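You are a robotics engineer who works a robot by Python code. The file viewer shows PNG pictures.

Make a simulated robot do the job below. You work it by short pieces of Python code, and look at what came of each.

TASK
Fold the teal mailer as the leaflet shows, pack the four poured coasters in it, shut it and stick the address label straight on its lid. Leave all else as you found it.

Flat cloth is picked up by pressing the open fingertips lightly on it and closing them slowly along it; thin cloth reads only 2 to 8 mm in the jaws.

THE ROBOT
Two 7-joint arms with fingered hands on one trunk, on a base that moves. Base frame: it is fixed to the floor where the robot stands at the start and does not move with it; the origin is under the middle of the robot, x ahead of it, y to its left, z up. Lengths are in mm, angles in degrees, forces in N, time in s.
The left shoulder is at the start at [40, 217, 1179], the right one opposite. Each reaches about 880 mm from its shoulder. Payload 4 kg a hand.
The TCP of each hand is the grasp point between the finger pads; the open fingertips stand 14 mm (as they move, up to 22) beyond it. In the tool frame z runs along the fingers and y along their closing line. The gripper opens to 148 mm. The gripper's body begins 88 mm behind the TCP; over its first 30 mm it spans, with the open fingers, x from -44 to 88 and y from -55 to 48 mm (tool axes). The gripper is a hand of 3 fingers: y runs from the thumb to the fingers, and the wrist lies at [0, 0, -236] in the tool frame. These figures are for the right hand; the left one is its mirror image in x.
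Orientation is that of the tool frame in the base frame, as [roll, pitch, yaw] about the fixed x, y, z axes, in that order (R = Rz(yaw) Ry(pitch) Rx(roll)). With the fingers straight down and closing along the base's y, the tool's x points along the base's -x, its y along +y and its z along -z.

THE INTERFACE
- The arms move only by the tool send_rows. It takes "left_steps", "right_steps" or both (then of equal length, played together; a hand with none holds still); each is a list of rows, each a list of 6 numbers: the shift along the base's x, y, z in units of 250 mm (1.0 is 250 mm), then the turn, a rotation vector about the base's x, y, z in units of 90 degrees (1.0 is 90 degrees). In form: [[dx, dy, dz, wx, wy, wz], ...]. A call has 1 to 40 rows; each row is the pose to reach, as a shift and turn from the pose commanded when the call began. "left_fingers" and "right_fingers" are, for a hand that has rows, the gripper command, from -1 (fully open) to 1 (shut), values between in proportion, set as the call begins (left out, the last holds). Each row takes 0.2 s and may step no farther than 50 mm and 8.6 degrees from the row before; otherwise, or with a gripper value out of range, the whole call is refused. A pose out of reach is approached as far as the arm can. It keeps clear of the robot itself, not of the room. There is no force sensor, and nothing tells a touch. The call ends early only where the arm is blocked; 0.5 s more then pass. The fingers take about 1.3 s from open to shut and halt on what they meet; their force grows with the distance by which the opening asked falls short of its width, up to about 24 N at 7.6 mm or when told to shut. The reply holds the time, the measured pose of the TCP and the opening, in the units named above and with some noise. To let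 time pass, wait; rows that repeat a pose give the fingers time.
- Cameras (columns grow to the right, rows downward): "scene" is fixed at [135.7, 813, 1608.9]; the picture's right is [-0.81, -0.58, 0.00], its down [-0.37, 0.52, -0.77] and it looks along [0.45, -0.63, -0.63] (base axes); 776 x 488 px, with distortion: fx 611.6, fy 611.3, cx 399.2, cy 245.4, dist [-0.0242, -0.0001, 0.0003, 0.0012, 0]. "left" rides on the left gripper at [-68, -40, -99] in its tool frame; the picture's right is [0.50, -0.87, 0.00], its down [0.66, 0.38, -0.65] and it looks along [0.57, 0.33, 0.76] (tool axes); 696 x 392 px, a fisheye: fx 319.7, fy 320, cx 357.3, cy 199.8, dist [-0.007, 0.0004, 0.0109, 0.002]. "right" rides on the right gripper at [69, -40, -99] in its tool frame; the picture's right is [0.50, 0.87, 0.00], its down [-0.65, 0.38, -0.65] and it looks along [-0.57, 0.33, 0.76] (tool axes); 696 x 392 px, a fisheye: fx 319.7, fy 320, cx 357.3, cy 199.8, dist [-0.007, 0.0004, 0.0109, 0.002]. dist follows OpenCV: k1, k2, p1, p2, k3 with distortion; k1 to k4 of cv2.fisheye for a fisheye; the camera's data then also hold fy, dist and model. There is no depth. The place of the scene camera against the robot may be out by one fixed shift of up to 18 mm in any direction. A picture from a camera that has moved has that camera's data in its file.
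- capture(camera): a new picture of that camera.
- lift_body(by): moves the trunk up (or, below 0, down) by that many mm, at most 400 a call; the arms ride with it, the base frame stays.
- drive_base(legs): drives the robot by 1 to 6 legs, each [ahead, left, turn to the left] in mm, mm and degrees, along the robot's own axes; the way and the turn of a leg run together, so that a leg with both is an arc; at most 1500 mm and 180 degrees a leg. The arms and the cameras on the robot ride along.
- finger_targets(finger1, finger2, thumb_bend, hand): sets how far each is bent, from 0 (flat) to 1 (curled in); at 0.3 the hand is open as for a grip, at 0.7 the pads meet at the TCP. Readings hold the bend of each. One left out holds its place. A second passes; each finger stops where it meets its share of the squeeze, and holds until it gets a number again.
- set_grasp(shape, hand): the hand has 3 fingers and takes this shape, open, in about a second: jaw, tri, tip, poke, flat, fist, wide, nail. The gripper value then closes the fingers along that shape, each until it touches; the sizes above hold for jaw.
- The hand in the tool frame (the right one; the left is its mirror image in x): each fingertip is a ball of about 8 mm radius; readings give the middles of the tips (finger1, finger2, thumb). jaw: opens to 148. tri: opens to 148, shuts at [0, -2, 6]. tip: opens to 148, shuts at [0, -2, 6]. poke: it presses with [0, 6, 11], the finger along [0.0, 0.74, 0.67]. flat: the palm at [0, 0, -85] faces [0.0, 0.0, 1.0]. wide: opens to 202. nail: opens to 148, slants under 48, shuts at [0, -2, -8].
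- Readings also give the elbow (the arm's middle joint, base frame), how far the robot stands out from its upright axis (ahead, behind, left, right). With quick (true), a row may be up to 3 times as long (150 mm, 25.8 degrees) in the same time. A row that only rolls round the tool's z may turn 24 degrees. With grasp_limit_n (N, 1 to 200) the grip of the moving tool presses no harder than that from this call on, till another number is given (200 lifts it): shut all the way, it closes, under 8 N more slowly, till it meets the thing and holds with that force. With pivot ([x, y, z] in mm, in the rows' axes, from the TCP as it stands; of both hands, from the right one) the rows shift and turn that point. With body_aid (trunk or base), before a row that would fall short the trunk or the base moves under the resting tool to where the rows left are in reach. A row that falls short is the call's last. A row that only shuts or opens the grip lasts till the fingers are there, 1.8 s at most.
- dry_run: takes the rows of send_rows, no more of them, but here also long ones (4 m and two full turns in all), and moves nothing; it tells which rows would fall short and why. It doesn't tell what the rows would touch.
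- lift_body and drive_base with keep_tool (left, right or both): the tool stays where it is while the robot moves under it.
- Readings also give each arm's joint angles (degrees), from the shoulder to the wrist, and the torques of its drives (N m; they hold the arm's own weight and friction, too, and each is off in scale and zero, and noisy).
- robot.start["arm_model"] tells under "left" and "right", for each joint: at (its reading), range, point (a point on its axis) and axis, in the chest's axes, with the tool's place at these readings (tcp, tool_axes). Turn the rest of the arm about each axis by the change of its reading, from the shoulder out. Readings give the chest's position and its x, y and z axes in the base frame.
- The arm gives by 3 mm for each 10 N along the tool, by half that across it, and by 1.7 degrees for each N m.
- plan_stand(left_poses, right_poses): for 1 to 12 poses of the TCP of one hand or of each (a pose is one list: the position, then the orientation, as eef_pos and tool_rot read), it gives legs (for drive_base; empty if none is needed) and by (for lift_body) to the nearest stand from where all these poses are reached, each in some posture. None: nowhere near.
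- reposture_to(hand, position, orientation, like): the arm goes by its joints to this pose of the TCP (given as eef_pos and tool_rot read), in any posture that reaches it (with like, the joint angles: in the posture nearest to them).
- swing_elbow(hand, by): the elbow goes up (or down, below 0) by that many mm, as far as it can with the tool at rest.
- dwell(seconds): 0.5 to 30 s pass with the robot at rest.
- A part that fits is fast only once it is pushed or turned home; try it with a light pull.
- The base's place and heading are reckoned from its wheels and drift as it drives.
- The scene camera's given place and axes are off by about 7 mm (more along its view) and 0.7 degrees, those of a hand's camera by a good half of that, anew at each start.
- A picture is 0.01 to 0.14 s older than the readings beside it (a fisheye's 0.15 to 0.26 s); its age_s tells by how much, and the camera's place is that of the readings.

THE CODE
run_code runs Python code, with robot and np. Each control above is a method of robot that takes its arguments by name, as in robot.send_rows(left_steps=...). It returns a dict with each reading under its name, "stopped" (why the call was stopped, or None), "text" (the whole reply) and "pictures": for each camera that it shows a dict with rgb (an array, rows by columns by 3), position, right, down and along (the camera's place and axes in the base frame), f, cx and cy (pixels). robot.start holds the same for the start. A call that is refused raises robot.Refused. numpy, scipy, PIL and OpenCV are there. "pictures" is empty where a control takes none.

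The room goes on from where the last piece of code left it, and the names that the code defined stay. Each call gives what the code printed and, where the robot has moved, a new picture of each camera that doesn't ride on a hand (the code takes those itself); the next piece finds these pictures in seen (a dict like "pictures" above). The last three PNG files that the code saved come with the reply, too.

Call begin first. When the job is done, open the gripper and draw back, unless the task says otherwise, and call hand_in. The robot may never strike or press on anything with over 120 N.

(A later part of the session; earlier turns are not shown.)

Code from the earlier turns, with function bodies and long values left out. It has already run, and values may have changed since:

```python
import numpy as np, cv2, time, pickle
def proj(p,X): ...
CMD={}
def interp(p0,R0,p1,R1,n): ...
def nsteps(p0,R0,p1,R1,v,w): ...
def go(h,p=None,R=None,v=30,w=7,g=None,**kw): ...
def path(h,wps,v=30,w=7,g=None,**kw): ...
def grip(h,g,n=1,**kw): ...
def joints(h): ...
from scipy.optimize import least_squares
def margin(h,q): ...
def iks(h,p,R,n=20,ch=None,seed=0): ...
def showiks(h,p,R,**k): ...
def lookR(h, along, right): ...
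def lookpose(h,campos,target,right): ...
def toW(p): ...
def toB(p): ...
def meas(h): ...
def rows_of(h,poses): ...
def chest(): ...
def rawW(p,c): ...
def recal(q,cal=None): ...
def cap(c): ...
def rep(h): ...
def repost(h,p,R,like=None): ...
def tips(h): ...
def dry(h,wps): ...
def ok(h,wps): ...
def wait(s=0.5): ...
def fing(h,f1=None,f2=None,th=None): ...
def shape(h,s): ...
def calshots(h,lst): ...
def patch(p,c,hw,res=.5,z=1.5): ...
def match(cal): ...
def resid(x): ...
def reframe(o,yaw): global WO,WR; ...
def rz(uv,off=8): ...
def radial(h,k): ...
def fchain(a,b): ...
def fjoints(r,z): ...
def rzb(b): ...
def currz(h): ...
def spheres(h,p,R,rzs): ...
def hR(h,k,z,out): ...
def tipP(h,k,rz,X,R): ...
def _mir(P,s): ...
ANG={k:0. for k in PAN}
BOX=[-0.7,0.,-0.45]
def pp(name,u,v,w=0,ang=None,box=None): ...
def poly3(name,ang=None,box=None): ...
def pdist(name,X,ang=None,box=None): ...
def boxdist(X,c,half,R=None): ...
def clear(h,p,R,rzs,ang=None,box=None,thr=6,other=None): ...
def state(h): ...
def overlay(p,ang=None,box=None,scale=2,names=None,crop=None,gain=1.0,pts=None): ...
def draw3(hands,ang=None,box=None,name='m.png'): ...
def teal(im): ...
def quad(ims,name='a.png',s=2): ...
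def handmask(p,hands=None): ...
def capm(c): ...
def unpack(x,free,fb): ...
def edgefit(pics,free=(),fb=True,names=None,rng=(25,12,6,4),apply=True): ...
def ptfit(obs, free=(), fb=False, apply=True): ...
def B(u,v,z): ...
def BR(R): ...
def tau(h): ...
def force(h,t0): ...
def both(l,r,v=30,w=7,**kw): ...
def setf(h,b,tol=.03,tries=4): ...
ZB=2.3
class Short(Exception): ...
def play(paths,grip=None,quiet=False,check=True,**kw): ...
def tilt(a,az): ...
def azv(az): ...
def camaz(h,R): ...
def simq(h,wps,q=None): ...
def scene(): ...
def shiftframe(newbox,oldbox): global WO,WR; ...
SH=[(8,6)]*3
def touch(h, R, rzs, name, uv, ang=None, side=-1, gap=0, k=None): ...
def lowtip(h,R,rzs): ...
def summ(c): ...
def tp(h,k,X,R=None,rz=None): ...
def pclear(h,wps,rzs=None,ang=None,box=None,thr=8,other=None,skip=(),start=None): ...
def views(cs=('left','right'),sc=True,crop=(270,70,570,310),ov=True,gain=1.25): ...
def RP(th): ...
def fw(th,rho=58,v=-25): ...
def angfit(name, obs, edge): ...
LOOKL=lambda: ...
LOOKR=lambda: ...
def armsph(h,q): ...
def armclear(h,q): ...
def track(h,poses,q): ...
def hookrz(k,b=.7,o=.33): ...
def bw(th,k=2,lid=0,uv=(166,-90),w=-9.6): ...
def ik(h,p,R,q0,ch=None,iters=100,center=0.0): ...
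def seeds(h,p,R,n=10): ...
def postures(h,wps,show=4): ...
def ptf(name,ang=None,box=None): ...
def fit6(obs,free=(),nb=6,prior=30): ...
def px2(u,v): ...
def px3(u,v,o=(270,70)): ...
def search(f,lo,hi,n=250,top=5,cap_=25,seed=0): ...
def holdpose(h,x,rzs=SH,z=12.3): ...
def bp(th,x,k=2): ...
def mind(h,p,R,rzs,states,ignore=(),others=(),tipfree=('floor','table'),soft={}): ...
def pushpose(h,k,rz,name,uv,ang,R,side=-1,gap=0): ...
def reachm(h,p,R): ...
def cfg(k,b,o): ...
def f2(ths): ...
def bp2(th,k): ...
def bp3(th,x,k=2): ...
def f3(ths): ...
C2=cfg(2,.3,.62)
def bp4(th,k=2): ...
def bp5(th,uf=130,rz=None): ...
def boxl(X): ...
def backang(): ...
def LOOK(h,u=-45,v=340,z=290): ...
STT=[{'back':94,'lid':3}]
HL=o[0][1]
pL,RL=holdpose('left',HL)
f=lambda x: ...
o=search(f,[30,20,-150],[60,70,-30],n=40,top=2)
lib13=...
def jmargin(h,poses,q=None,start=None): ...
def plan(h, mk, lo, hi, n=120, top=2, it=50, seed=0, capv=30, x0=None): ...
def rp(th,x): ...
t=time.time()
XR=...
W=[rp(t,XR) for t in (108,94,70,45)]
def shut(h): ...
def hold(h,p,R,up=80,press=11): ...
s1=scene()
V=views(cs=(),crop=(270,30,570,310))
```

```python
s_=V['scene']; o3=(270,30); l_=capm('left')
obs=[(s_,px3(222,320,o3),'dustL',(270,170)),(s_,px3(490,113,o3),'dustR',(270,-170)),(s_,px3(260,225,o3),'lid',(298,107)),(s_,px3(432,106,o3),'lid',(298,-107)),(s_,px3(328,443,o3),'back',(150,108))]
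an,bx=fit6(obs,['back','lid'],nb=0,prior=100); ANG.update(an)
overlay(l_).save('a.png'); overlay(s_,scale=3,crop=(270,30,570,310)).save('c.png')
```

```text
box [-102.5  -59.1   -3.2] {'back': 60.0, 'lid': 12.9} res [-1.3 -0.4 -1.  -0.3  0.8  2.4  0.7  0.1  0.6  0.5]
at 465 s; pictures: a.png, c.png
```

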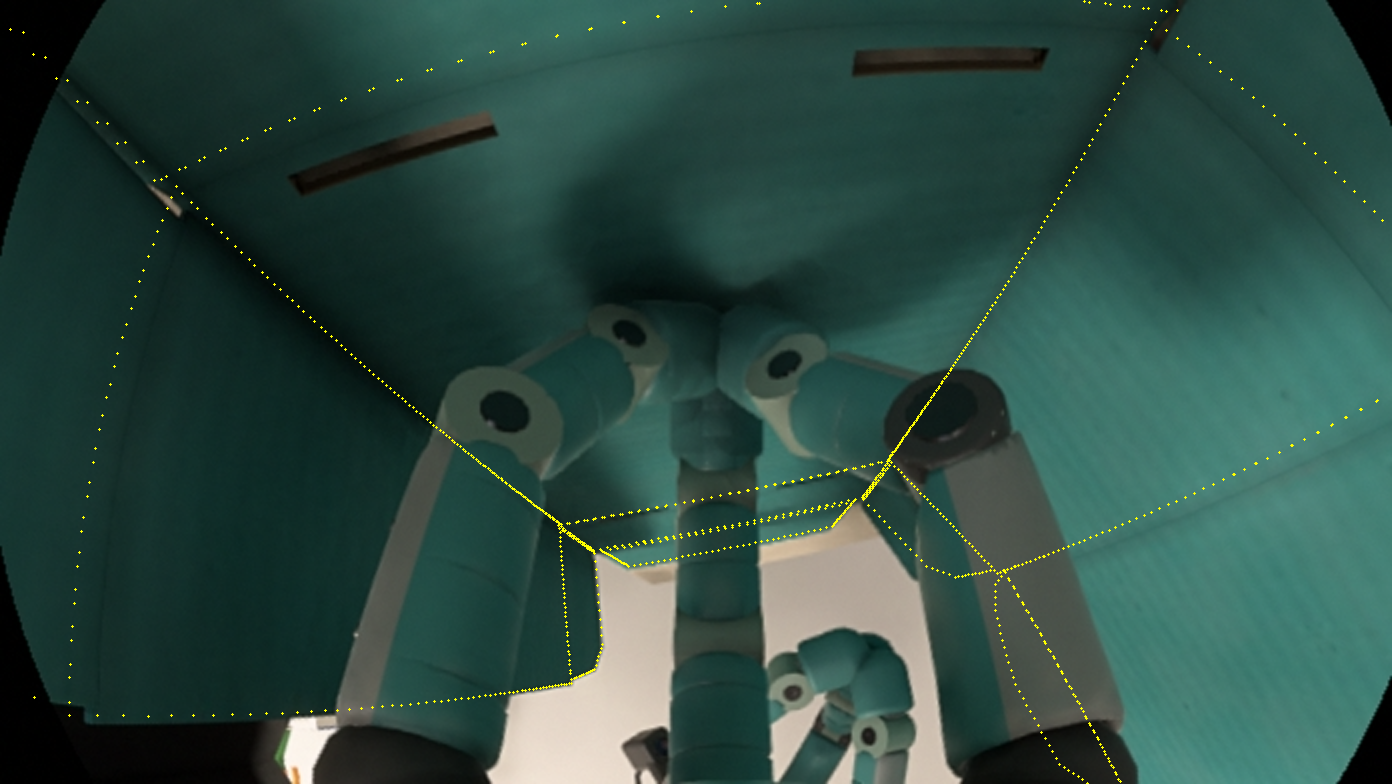

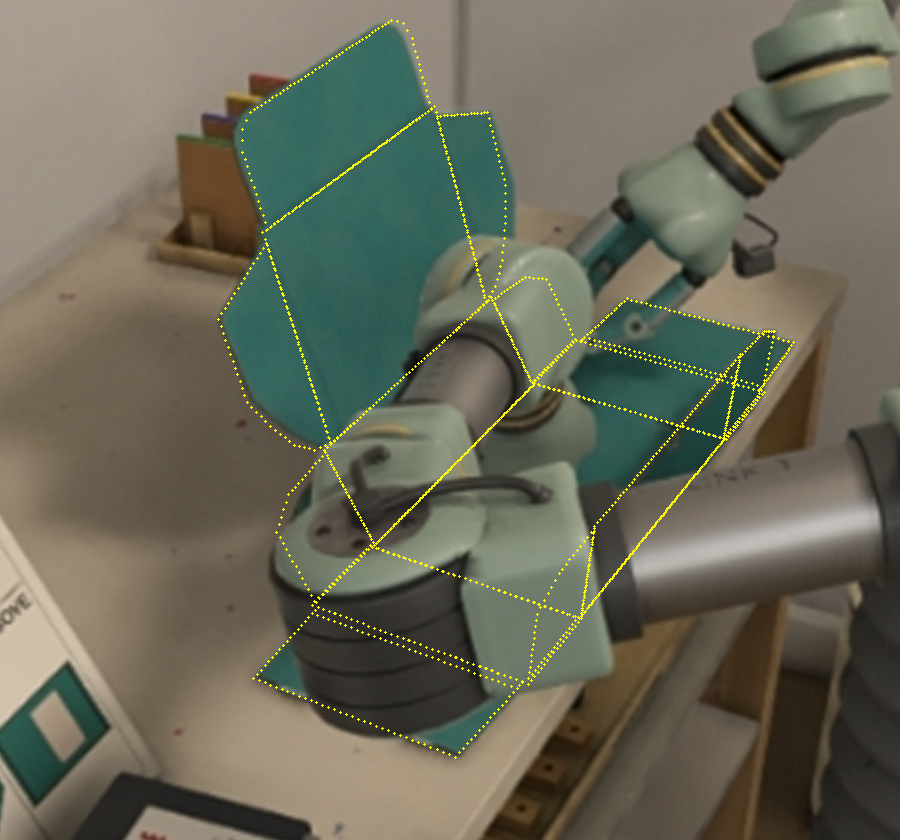

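```python
ANG['back']=68; ANG['lid']=1
def bq(th,x,v=-84,uf=170):
    return bp3(th,[x[0],x[1],x[2],uf,v])
def mk(x):
    kw=dict(tipfree=('back','lid'),soft={'beR':8,'dustR':4})
    return [(*bq(60,x,-200),C2,None,{}),(*bq(60,x),C2,{'back':68},kw),(*bq(68,x),C2,{'back':68},kw),(*bq(90,x),C2,{'back':90},kw)]
go('right',*LOOK('right',z=310),v=25)
setf('right',(.62,.62,.3))
XQ=plan('right',mk,[35,65,-20],[70,100,35],n=60)
W=[(bq(60,XQ,-200)[0]+[-30,-10,50],bq(60,XQ)[1]),bq(60,XQ,-200),bq(60,XQ),bq(68,XQ)]
print(pclear('right',W,thr=15),dry('right',W))
```

```text
right pos [-149.  -317.4  211.8] err [0.4 0.2 0.3] aerr [0.2 0.1 0.1] gap 0.0 q [ 132.   59. -115.  130. -108.   98.   63.] t 467.5
right fingers [21.6  6.5 23.1  5.8 85.5  5.1]
(4.2, 'joint') [62.0, 82.0, 23.0]
(4.0, 'joint') [65.0, 81.0, 30.0]
{'dustR': (0.8, 'f2_2'), 'lid': (-2.9, 'f2_tip'), 'back': (12.5, 'f2_tip')} right hand would fall short: row 1, 2, 3 (row 1: joint 7 at its end (1 is at the shoulder); short by 3.0 mm and 2.0 degrees; another posture of the arm reaches the last pose; with body_aid the robot looks for a place from which the rows are in reach)
at 471 s; pictures: scene
```

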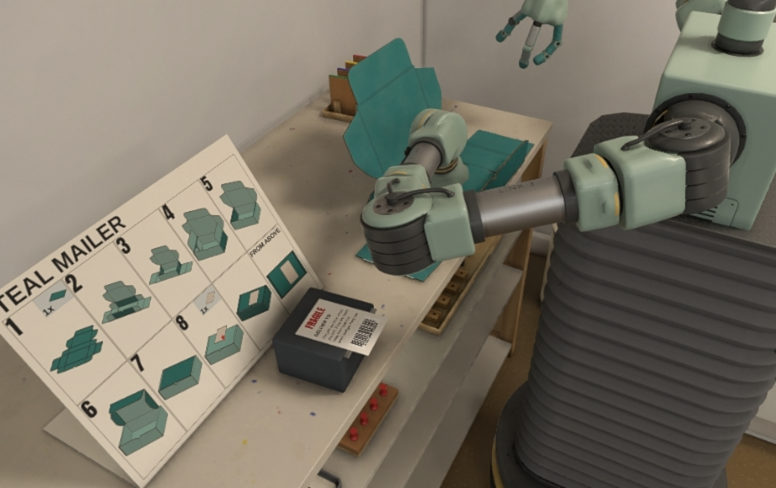

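```python
def bq(th,x,k,v=-84,uf=170): return bp3(th,[x[0],x[1],x[2],uf,v],k)
res={}
for k in (0,1):
    C=cfg(k,.3,.62)
    def mk(x):
        kw=dict(tipfree=('back','lid'),soft={'beR':8,'dustR':4})
        return [(*bq(60,x,k,-200),C,None,{}),(*bq(60,x,k),C,{'back':68},kw),(*bq(68,x,k),C,{'back':68},kw),(*bq(90,x,k),C,{'back':90},kw)]
    res[k]=x=plan('right',mk,[35,65,-20],[70,100,35],n=50)
    W=[(bq(60,x,k,-200)[0]+[-30,-10,50],bq(60,x,k)[1]),bq(60,x,k,-200),bq(60,x,k)]
    print(k,pclear('right',W,C,thr=15),dry('right',W+[bq(90,x,k)]))
```

```text
(8.7, 'dustR:f0_1') [35.0, 90.0, 1.0]
(8.3, 'dustR:f0_1') [38.0, 89.0, 0.0]
0 {'dustR': (13.9, 'f0_tip'), 'lid': (13.9, 'f0_tip')} every row is in reach
(8.7, 'dustR:f1_1') [35.0, 90.0, 1.0]
(8.3, 'dustR:f1_1') [38.0, 89.0, 0.0]
1 {'dustR': (13.9, 'f1_tip'), 'lid': (13.9, 'f1_tip')} every row is in reach
at 471 s; pictures: scene
```

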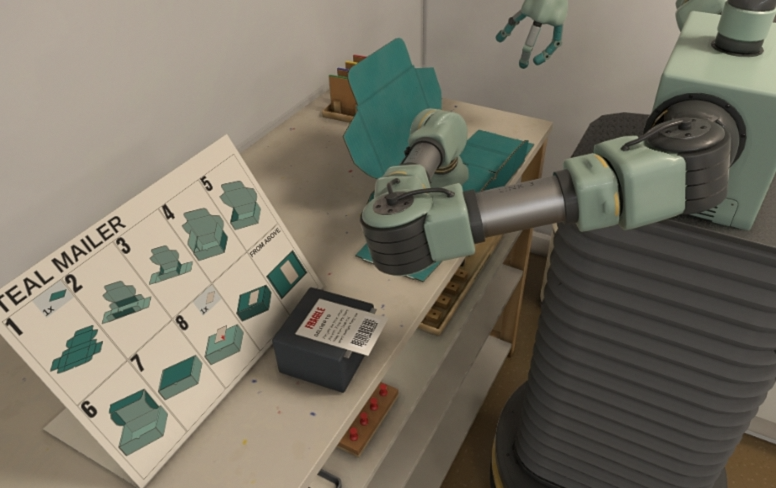

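```python
x=[38,89,0]; k=0
setf('right',(.3,.62,.62))
W=[(bq(60,x,k,-200)[0]+[-30,-10,50],bq(60,x,k)[1]),bq(60,x,k,-200),bq(60,x,k)]
path('right',W,v=20)
path('right',[bq(t,x,k,uf=np.interp(t,[68,86],[170,150])) for t in range(64,89,4)],v=6); print(boxl(tips('right')[0]))
s1=scene(); overlay(s1,{'back':87,'lid':0},scale=3,crop=(270,30,570,310)).save('a.png')
path('right',[bq(70,x,k,uf=150)],v=6)
ANG['back']=87; ANG['lid']=0
V=views(cs=(),crop=(270,30,570,310)); overlay(capm('right')).save('b.png')
```

```text
right fingers [81.8  5.7 23.1  5.8 23.4  5.5]
right pos [ 104.9 -159.7   84.2] err [-0.7 -0.8  0.1] aerr [ 0.2 -0.3 -0. ] gap 81.1 q [  89.   27. -100.   54.  -70.   76.   57.] t 479.2
right pos [  62.5 -157.6   81.3] err [-0.2 -1.   0.3] aerr [ 0.2 -0.3 -0. ] gap 78.8 q [  90.   34. -100.   72.  -72.   67.   69.] t 482.4
[ 89.7 -84.3  74.4]
right pos [  83.6 -156.7   74.5] err [-1.1  1.   0.8] aerr [ 0.2 -0.3 -0. ] gap 81.2 q [  88.   31. -100.   64.  -71.   70.   63.] t 483.9
at 484 s; pictures: scene, a.png, c.png, b.png
```

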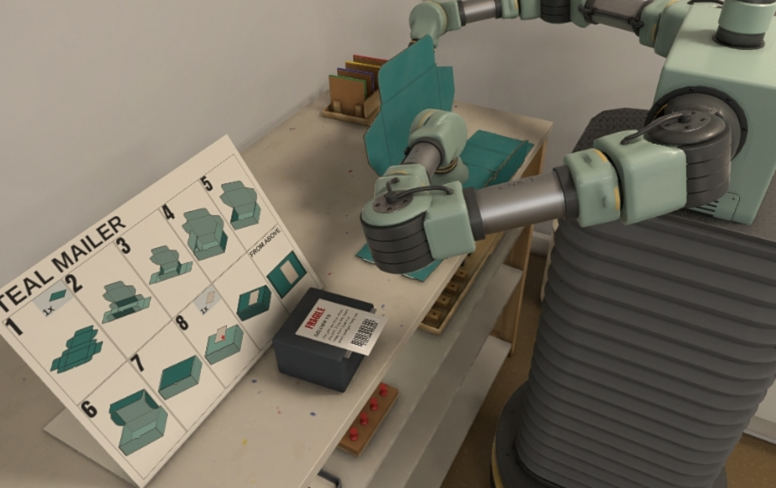

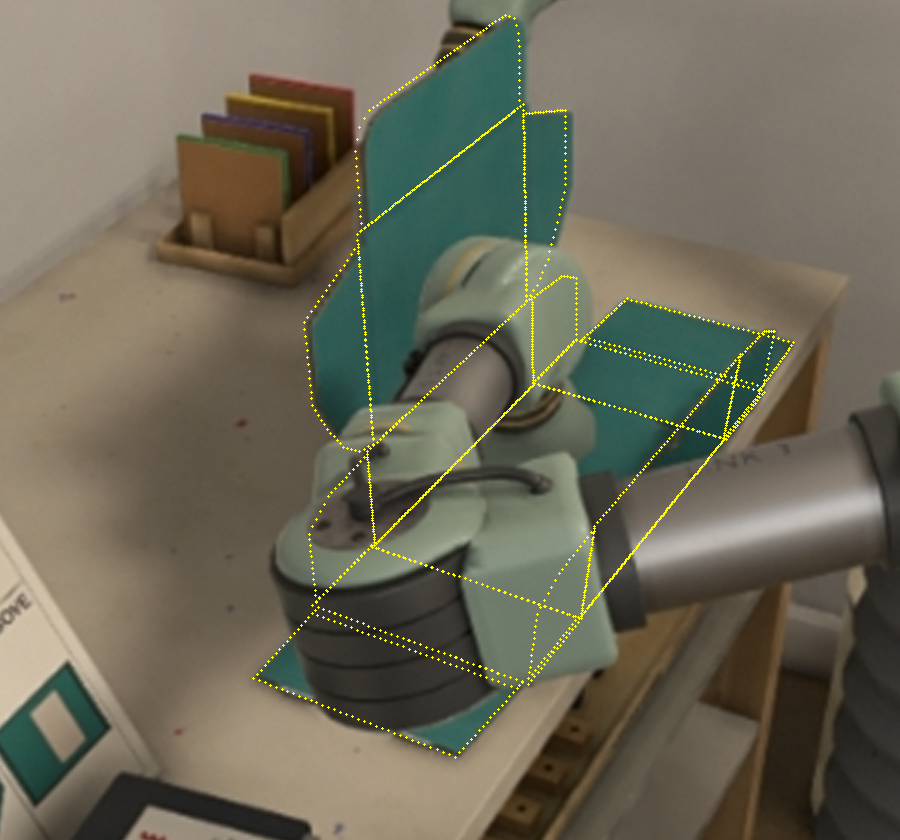

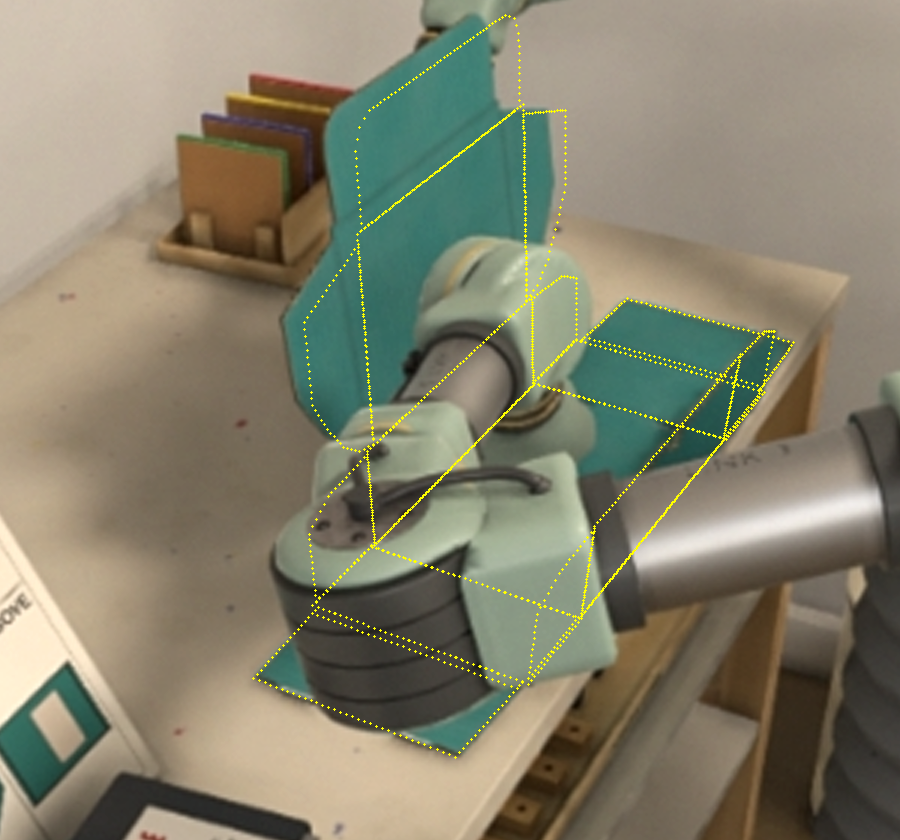

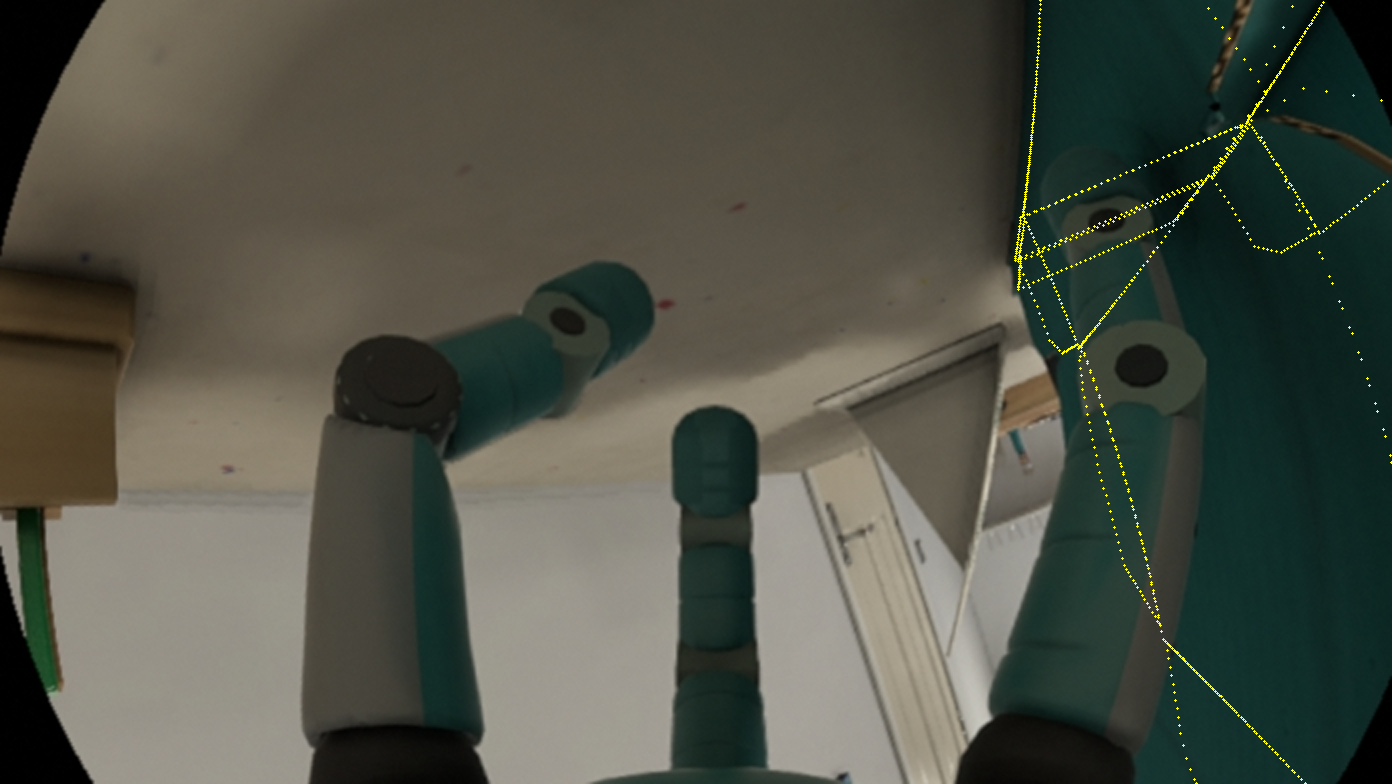

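```python
def lidtot(s_,pL_,pR_):
    f=lambda a: np.r_[proj(s_,pp('dustL',270,170,ang={'back':a[0],'lid':0}))[0]-pL_, proj(s_,pp('dustR',270,-170,ang={'back':a[0],'lid':0}))[0]-pR_]
    return least_squares(f,[85]).x[0]
print(lidtot(V['scene'],px3(284,318,o3),px3(549,110,o3)))
path('right',[bq(t,x,k,uf=140) for t in range(76,99,4)],v=6); print(boxl(tips('right')[0]))
s1=scene(); overlay(s1,{'back':95,'lid':0},scale=3,crop=(270,30,570,310)).save('a.png')
path('right',[bq(70,x,k,uf=150)],v=6)
V=views(cs=(),crop=(270,30,570,310))
```

```text
83.0791206464971
right pos [  52.6 -156.5   73.7] err [-0.8 -0.4  1.6] aerr [ 0.4 -0.3  0. ] gap 82.9 q [  89.   36. -100.   75.  -73.   65.   71.] t 485.8
[ 75.9 -85.2  68.2]
right pos [  84.3 -158.    74.8] err [-0.4 -0.3  1.1] aerr [ 0.3 -0.1 -0.1] gap 80.8 q [  88.   31. -100.   63.  -71.   71.   63.] t 487.5
at 488 s; pictures: scene, a.png, c.png
```

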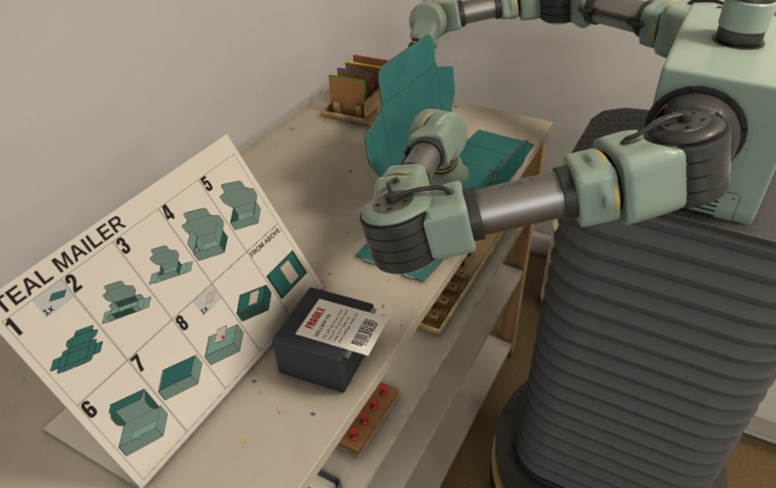

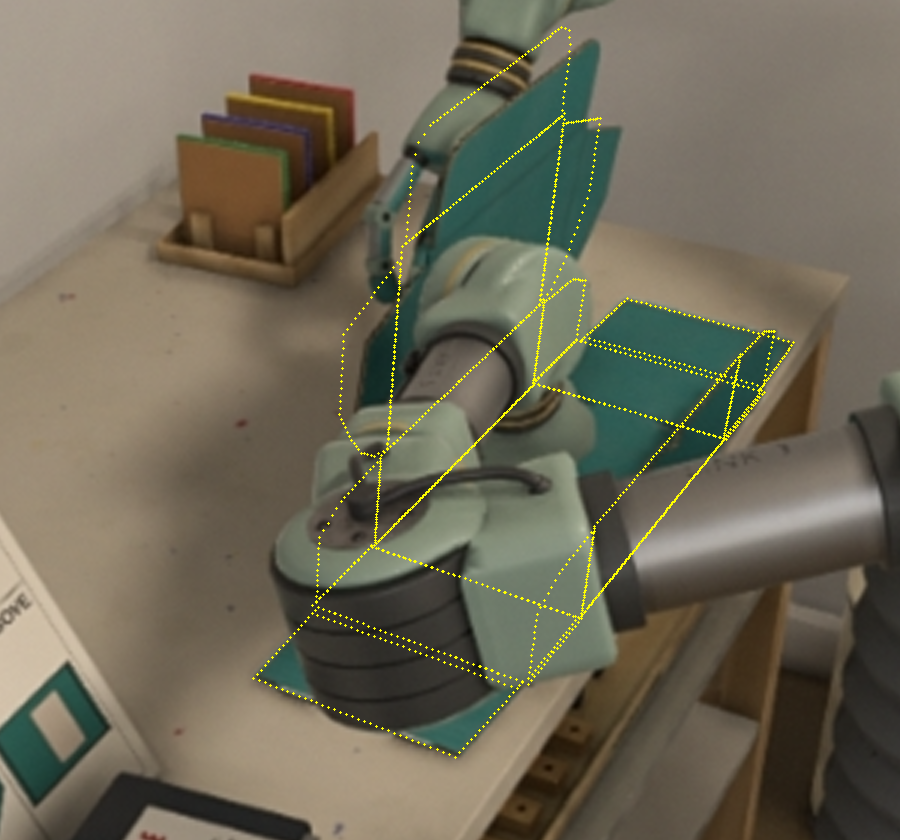

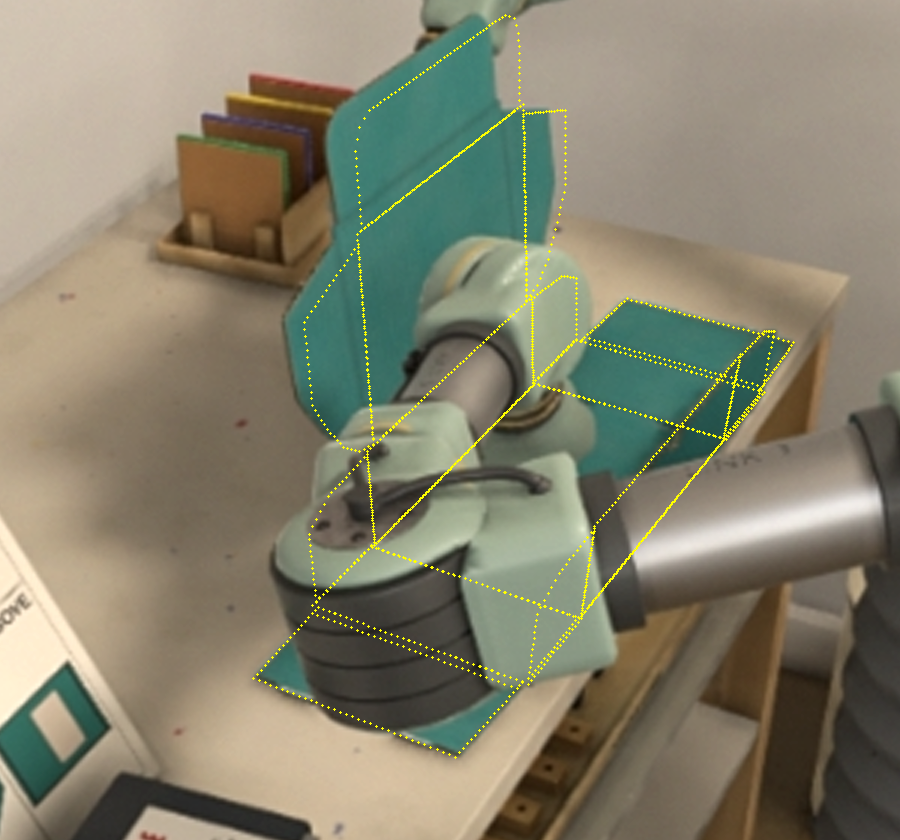

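```python
ANG['back']=82; ANG['lid']=1
pL2,RL2=holdpose('left',[-11,122,56,-83,238])
wl=[(CMD['left'][0]+[0,0,35],None),(B(-5,70,100),None),(pL2+[0,0,70],RL2),(pL2+[0,0,8],RL2)]
print(pclear('left',wl,thr=10),dry('left',wl))
def b6(th,uf=130): return bp3(th,[42,86,-5,uf,-66],0)
print([mind('right',*b6(t),cfg(0,.3,.62),[{'back':t,'lid':0}],tipfree=('back','lid'),others=[('left',pL2,RL2,SH)]) for t in (80,100,120,138)],dry('right',[b6(80),b6(110),b6(138)]))
```

```text
{'floor': (6.7, 'f0_tip'), 'feL': (9.7, 'f2_0'), 'sideL': (10.0, 'f1_tip')} every row is in reach
[(13.9, 'lid:f0_0'), (23.0, 'dustR:f0_1'), (28.3, 'dustR:f0_1'), (31.9, 'table:f2_tip')] every row is in reach
at 488 s; pictures: scene
```

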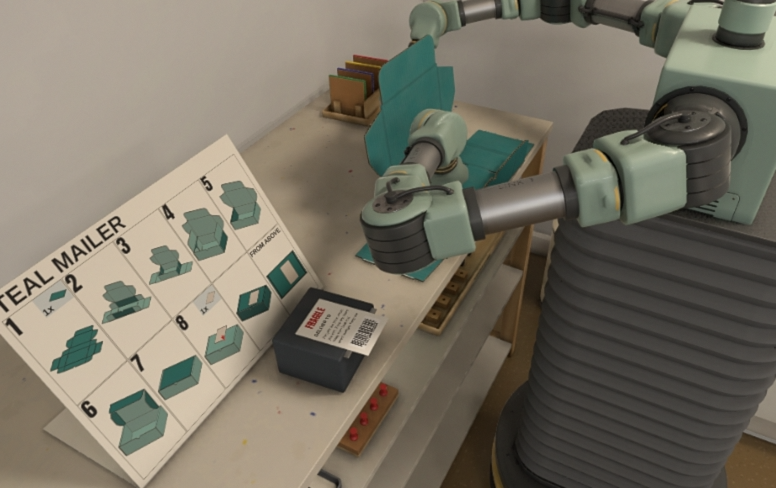

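```python
path('left',wl,v=18,quiet=True); go('left',pL2+[0,0,-14],v=4)
def backang(k=0):
    X=boxl(tips('right')[k]); du,dz=X[0]-76.3,X[2]-ZB
    return np.degrees(np.arctan2(dz,du)+np.arcsin(9.5/np.hypot(du,dz)))
path('right',[b6(t) for t in range(72,121,4)],v=6); th=120
while backang()<125.5 and th<146:
    th+=3; go('right',*b6(th),v=6,quiet=True); print(th,backang().round(1),currz('right')[0])
s1=scene(); overlay(s1,{'back':backang(),'lid':3},scale=3,crop=(270,30,570,310)).save('a.png')
path('right',[b6(t) for t in range(th-4,69,-4)],v=6)
ANG['back']=88; ANG['lid']=0
V=views(cs=(),crop=(270,30,570,310)); overlay(capm('right')).save('b.png')
```

```text
left pos [-114.9   63.3   16.1] err [-1.4 -2.1 10.7] aerr [-0.8 -0.2 -0.2] gap 0.0 q [ 70.  58. -96. 111. 133. -35.   7.] t 496.6
right pos [  32.3 -136.2   67.7] err [-0.2 -2.4  2.1] aerr [-0.1 -0.  -0. ] gap 81.3 q [ 86.  38. -98.  83. -74.  57.  74.] t 500.6
123 123.0 (83.09479999999999, 4.1)
126 119.8 (75.4302, 7.6)
129 124.4 (78.91059999999999, 8.3)
132 131.0 (82.5438, 4.5)
right pos [  76.6 -137.2   63.1] err [-0.2 -0.9  0.6] aerr [ 0.1 -0.2 -0. ] gap 81.0 q [ 85.  32. -97.  68. -71.  64.  63.] t 508.5
at 509 s; pictures: scene, a.png, c.png, b.png
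```

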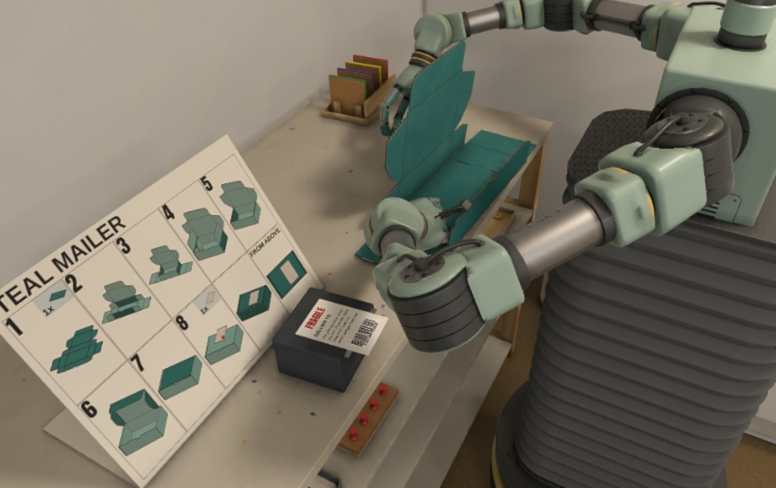

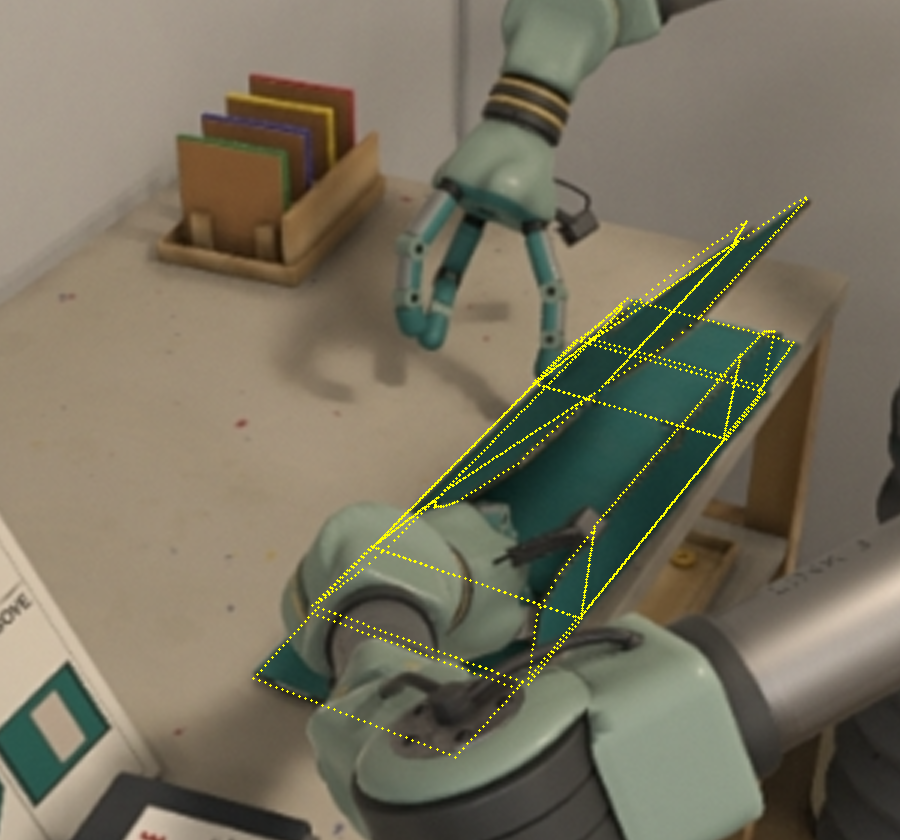

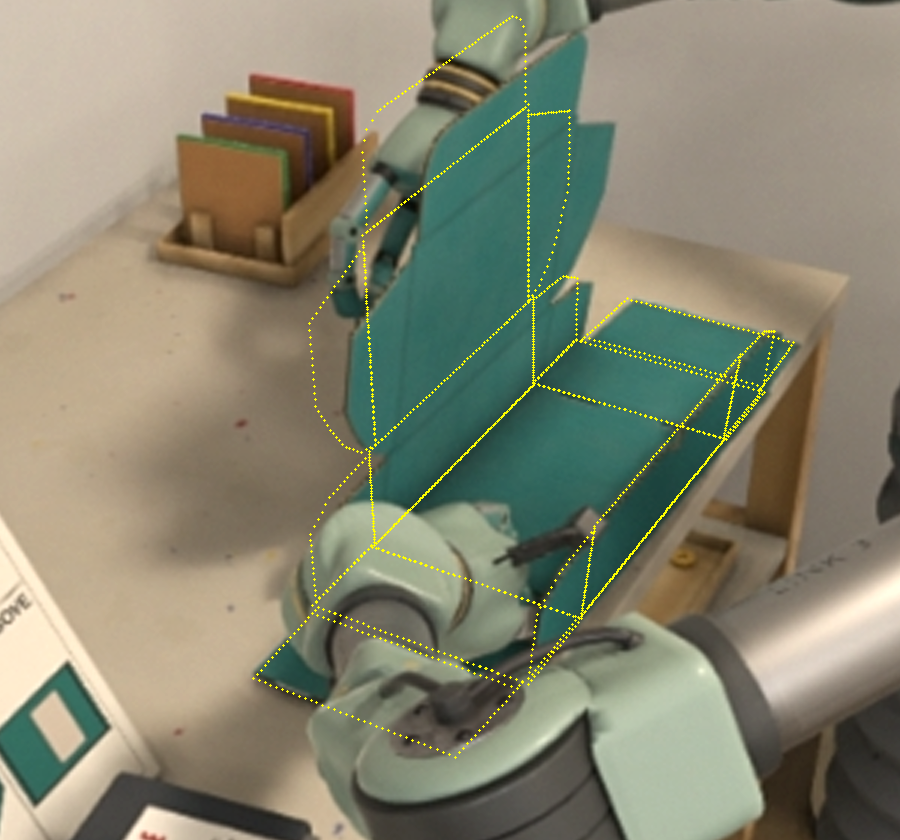

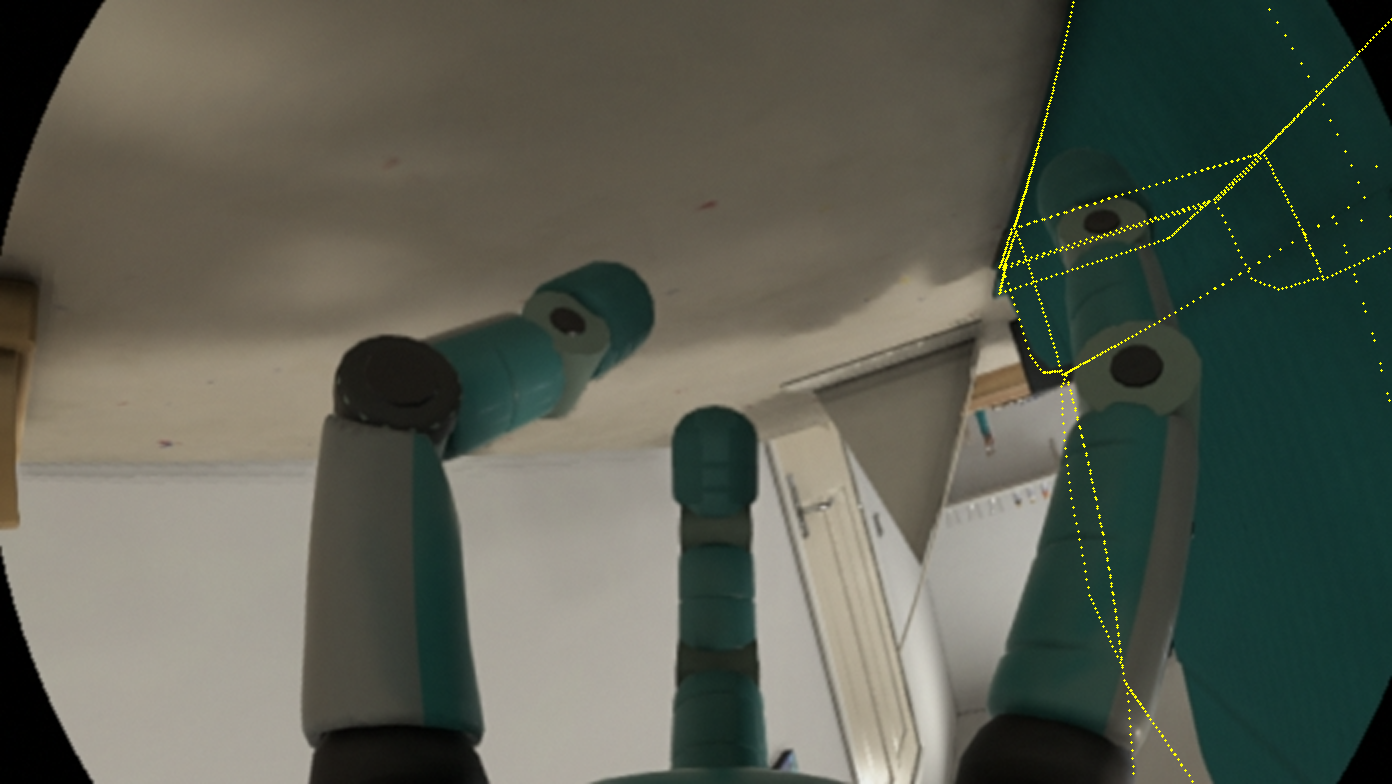

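```python
print(lidtot(V['scene'],px3(355,335,o3),px3(613,123,o3)))
ANG['back']=95; ANG['lid']=3
p,R=CMD['right']
wr=[(p+[0,-70,40],R),(p+[-10,-160,90],R),(p+[-90,-190,170],R)]
print(pclear('right',wr,thr=15)); path('right',wr,v=20)
pL,RL=holdpose('left',[-3,50,28,-72,88])
wl=[(pL2+[0,0,15],RL2),(pL2+[0,0,85],RL2),(pL+[0,0,80],RL)]
print(pclear('left',wl,thr=10)); path('left',wl,v=18); hold('left',pL,RL,80,8)
def ori(h,k,t,az,fo): return BR(hR(h,k,tilt(t,az),azv(fo)))
for k in (0,1):
    C=cfg(k,.3,.62)
    def nd(th,x): return pushpose('right',k,rzb(.3),'back',(255,-85),{'back':th,'lid':0},ori('right',k,*x),side=1)
    x=plan('right',lambda x:[(*nd(t,x),C,{'back':min(t,98),'lid':0},dict(tipfree=('lid','back'),others=[state('left')])) for t in (108,98,84)],[20,40,-30],[60,110,60],n=40,top=1)
```

```text
97.50437502976943
{}
right pos [ -14.5 -327.1  232.1] err [-1.2 -0.8 -0.4] aerr [ 0.1 -0.2 -0.1] gap 81.0 q [104.  59. -97.  82. -73.  90.  52.] t 513.0
{'floor': (-1.4, 'f1_tip'), 'feL': (9.6, 'f2_0'), 'sideL': (-2.4, 'f1_tip'), 'table': (0.9, 'f1_tip'), 'dustL': (6.4, 'palm')}
left pos [-97.8 -10.9 100.3] err [-0.5 -0.4 -0.3] aerr [0.1 0.1 0.2] gap 0.0 q [ 84.  37. -86. 120. 103. -77. -51.] t 519.4
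left pos [-97.9 -11.2  20.5] err [-0.5 -0.8  7.9] aerr [-0.2 -0.2  0.3] gap 0.0 q [ 73.  37. -88. 117.  91. -72. -56.] t 522.2
hold force [-1.6  3.4 15.6]
(14.2, 'dustR:f0_2') [20.0, 68.0, -9.0]
(10.5, 'dustR:f1_2') [54.0, 72.0, 40.0]
at 522 s; pictures: scene
```

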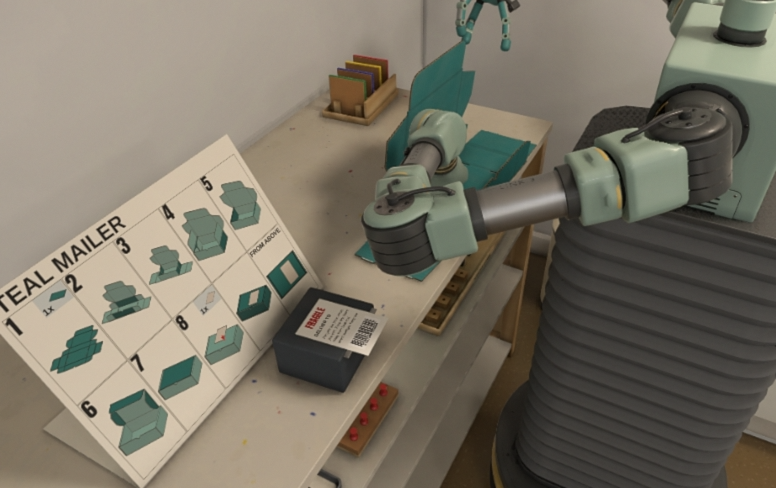

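```python
import inspect
print(BOX, ANG)
r=views(('left','right'))
print(state('left')); print(state('right'))
```

```text
[-102.51771385951825, -59.07655761536716, -3.156785271663176] {'floor': 0.0, 'front': 86.02753800621585, 'back': 95, 'lid': 3, 'tuck': 0.0, 'feL': 0.0, 'beL': 0.0, 'sideL': 0.0, 'stripL': 0.0, 'inL': 0.0, 'dustL': 0.0, 'feR': 0.0, 'beR': 0.0, 'sideR': 0.0, 'stripR': 0.0, 'inR': 0.0, 'dustR': 0.0}
('left', array([-97.3, -10.4,  12.6]), Rotation.from_matrix(array([[ 0.4, -0.9,  0.1],
                            [-0.8, -0.4, -0.5],
                            [ 0.5,  0.1, -0.9]])), [(7.4155999999999995, 5.3), (5.1774, 6.0), (5.0, 5.1)])
('right', array([ -13.3, -326.3,  232.5]), Rotation.from_matrix(array([[-0.8, -0.5,  0.1],
                            [-0.4,  0.7,  0.7],
                            [-0.4,  0.5, -0.7]])), [(81.7762, 6.4), (23.07, 5.8), (23.4, 5.5)])
at 522 s; pictures: a.png, b.png, c.png
```

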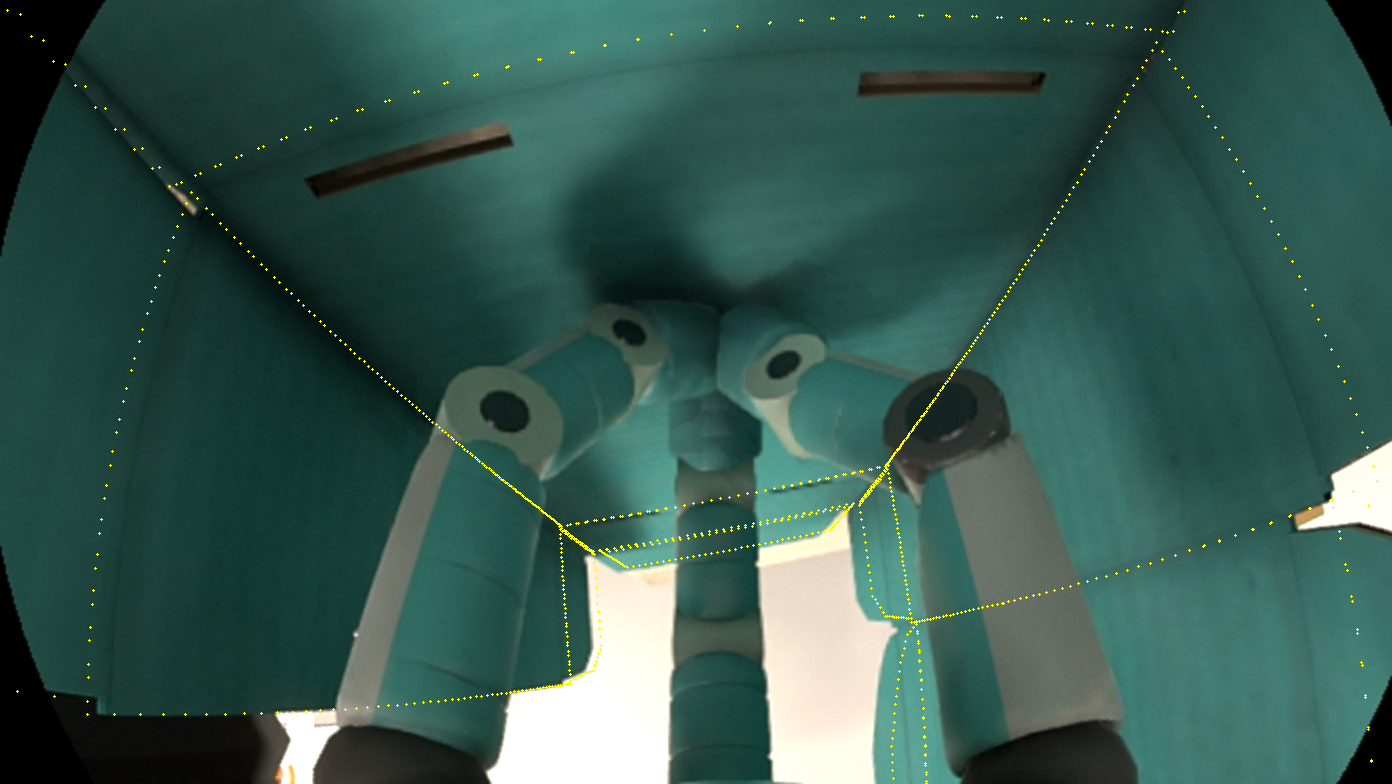

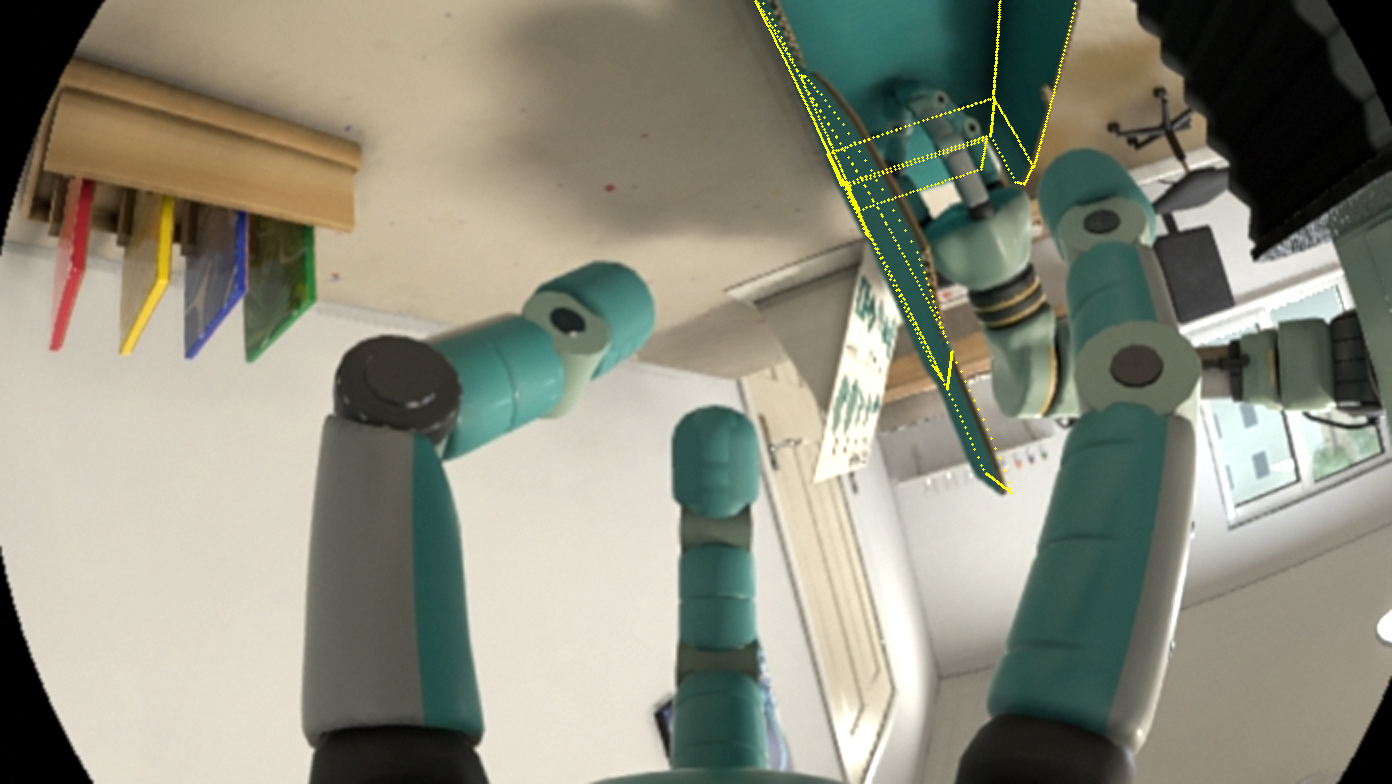

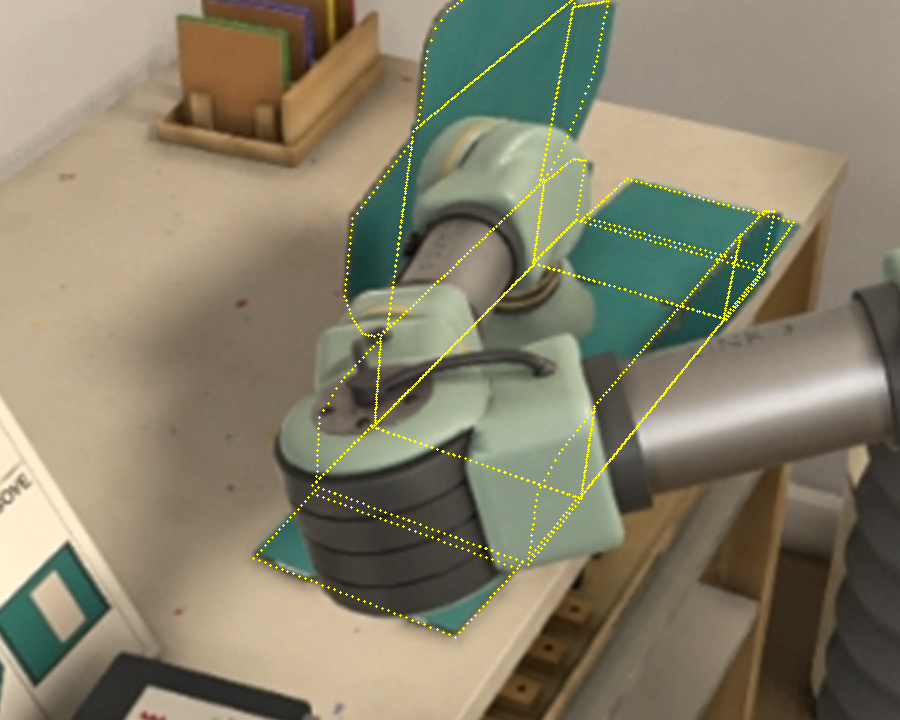

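```python
import glob,os
s=''.join('##### '+f+'\n'+open(f).read() for f in sorted(glob.glob('/workdir/runs/start0/lib*.py'),key=os.path.getmtime))
print(s[37400:])
import dis
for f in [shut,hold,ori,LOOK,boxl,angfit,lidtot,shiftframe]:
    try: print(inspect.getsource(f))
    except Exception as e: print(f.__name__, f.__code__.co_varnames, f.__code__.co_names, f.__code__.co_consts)
R=ori('right',0,20,68,-9)
for th in (110,100,95,90,86):
    p,_=pushpose('right',0,rzb(.3),'back',(255,-85),{'back':th,'lid':0},R,side=1)
    print(th,p,summ(clear('right',p,R,cfg(0,.3,.62),{'back':min(th,97.5),'lid':0},thr=15,other=state('left'))))
print(CMD['right'][0], np.degrees((R*CMD['right'][1].inv()).magnitude()))
```

```text
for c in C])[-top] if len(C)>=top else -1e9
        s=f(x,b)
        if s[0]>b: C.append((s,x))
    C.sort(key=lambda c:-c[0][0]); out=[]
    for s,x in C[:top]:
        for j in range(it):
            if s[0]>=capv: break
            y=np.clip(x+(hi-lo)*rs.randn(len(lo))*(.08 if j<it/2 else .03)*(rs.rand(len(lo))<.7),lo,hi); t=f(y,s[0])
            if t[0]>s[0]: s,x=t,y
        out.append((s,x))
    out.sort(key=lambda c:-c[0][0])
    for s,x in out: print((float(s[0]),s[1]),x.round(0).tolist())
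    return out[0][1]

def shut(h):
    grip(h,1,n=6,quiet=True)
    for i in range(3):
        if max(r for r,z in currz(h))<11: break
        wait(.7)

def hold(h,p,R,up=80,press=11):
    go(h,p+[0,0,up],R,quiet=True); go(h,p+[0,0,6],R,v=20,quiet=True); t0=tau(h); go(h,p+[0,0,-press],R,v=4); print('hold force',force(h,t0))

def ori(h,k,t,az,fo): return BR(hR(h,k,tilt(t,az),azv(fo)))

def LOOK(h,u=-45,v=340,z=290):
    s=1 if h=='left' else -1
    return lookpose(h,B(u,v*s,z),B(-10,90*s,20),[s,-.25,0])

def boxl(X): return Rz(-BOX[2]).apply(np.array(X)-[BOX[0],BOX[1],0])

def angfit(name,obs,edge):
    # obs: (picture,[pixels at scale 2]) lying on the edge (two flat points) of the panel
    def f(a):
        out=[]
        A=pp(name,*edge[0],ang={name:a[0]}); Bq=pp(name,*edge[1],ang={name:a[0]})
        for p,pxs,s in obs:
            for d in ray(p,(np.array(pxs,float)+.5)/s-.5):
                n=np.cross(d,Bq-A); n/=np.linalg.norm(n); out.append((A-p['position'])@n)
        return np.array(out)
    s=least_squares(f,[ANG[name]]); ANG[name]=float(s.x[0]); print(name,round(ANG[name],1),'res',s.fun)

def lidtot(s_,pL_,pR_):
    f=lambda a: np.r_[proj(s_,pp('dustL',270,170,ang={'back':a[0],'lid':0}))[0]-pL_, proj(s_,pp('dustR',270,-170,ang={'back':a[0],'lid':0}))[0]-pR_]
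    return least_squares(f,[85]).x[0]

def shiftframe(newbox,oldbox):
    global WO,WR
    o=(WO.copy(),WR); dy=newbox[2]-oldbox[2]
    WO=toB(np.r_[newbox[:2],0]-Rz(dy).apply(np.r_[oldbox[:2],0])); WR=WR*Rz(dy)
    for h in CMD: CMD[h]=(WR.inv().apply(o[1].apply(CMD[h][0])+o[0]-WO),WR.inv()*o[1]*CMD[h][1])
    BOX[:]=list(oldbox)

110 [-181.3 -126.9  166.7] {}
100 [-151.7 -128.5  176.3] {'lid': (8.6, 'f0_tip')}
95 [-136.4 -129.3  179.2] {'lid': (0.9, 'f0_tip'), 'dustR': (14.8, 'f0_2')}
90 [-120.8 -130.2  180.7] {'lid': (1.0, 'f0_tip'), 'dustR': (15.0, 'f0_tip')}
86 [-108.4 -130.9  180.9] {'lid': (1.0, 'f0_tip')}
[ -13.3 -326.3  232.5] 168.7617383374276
at 522 s; pictures: none, as the robot has not moved
```

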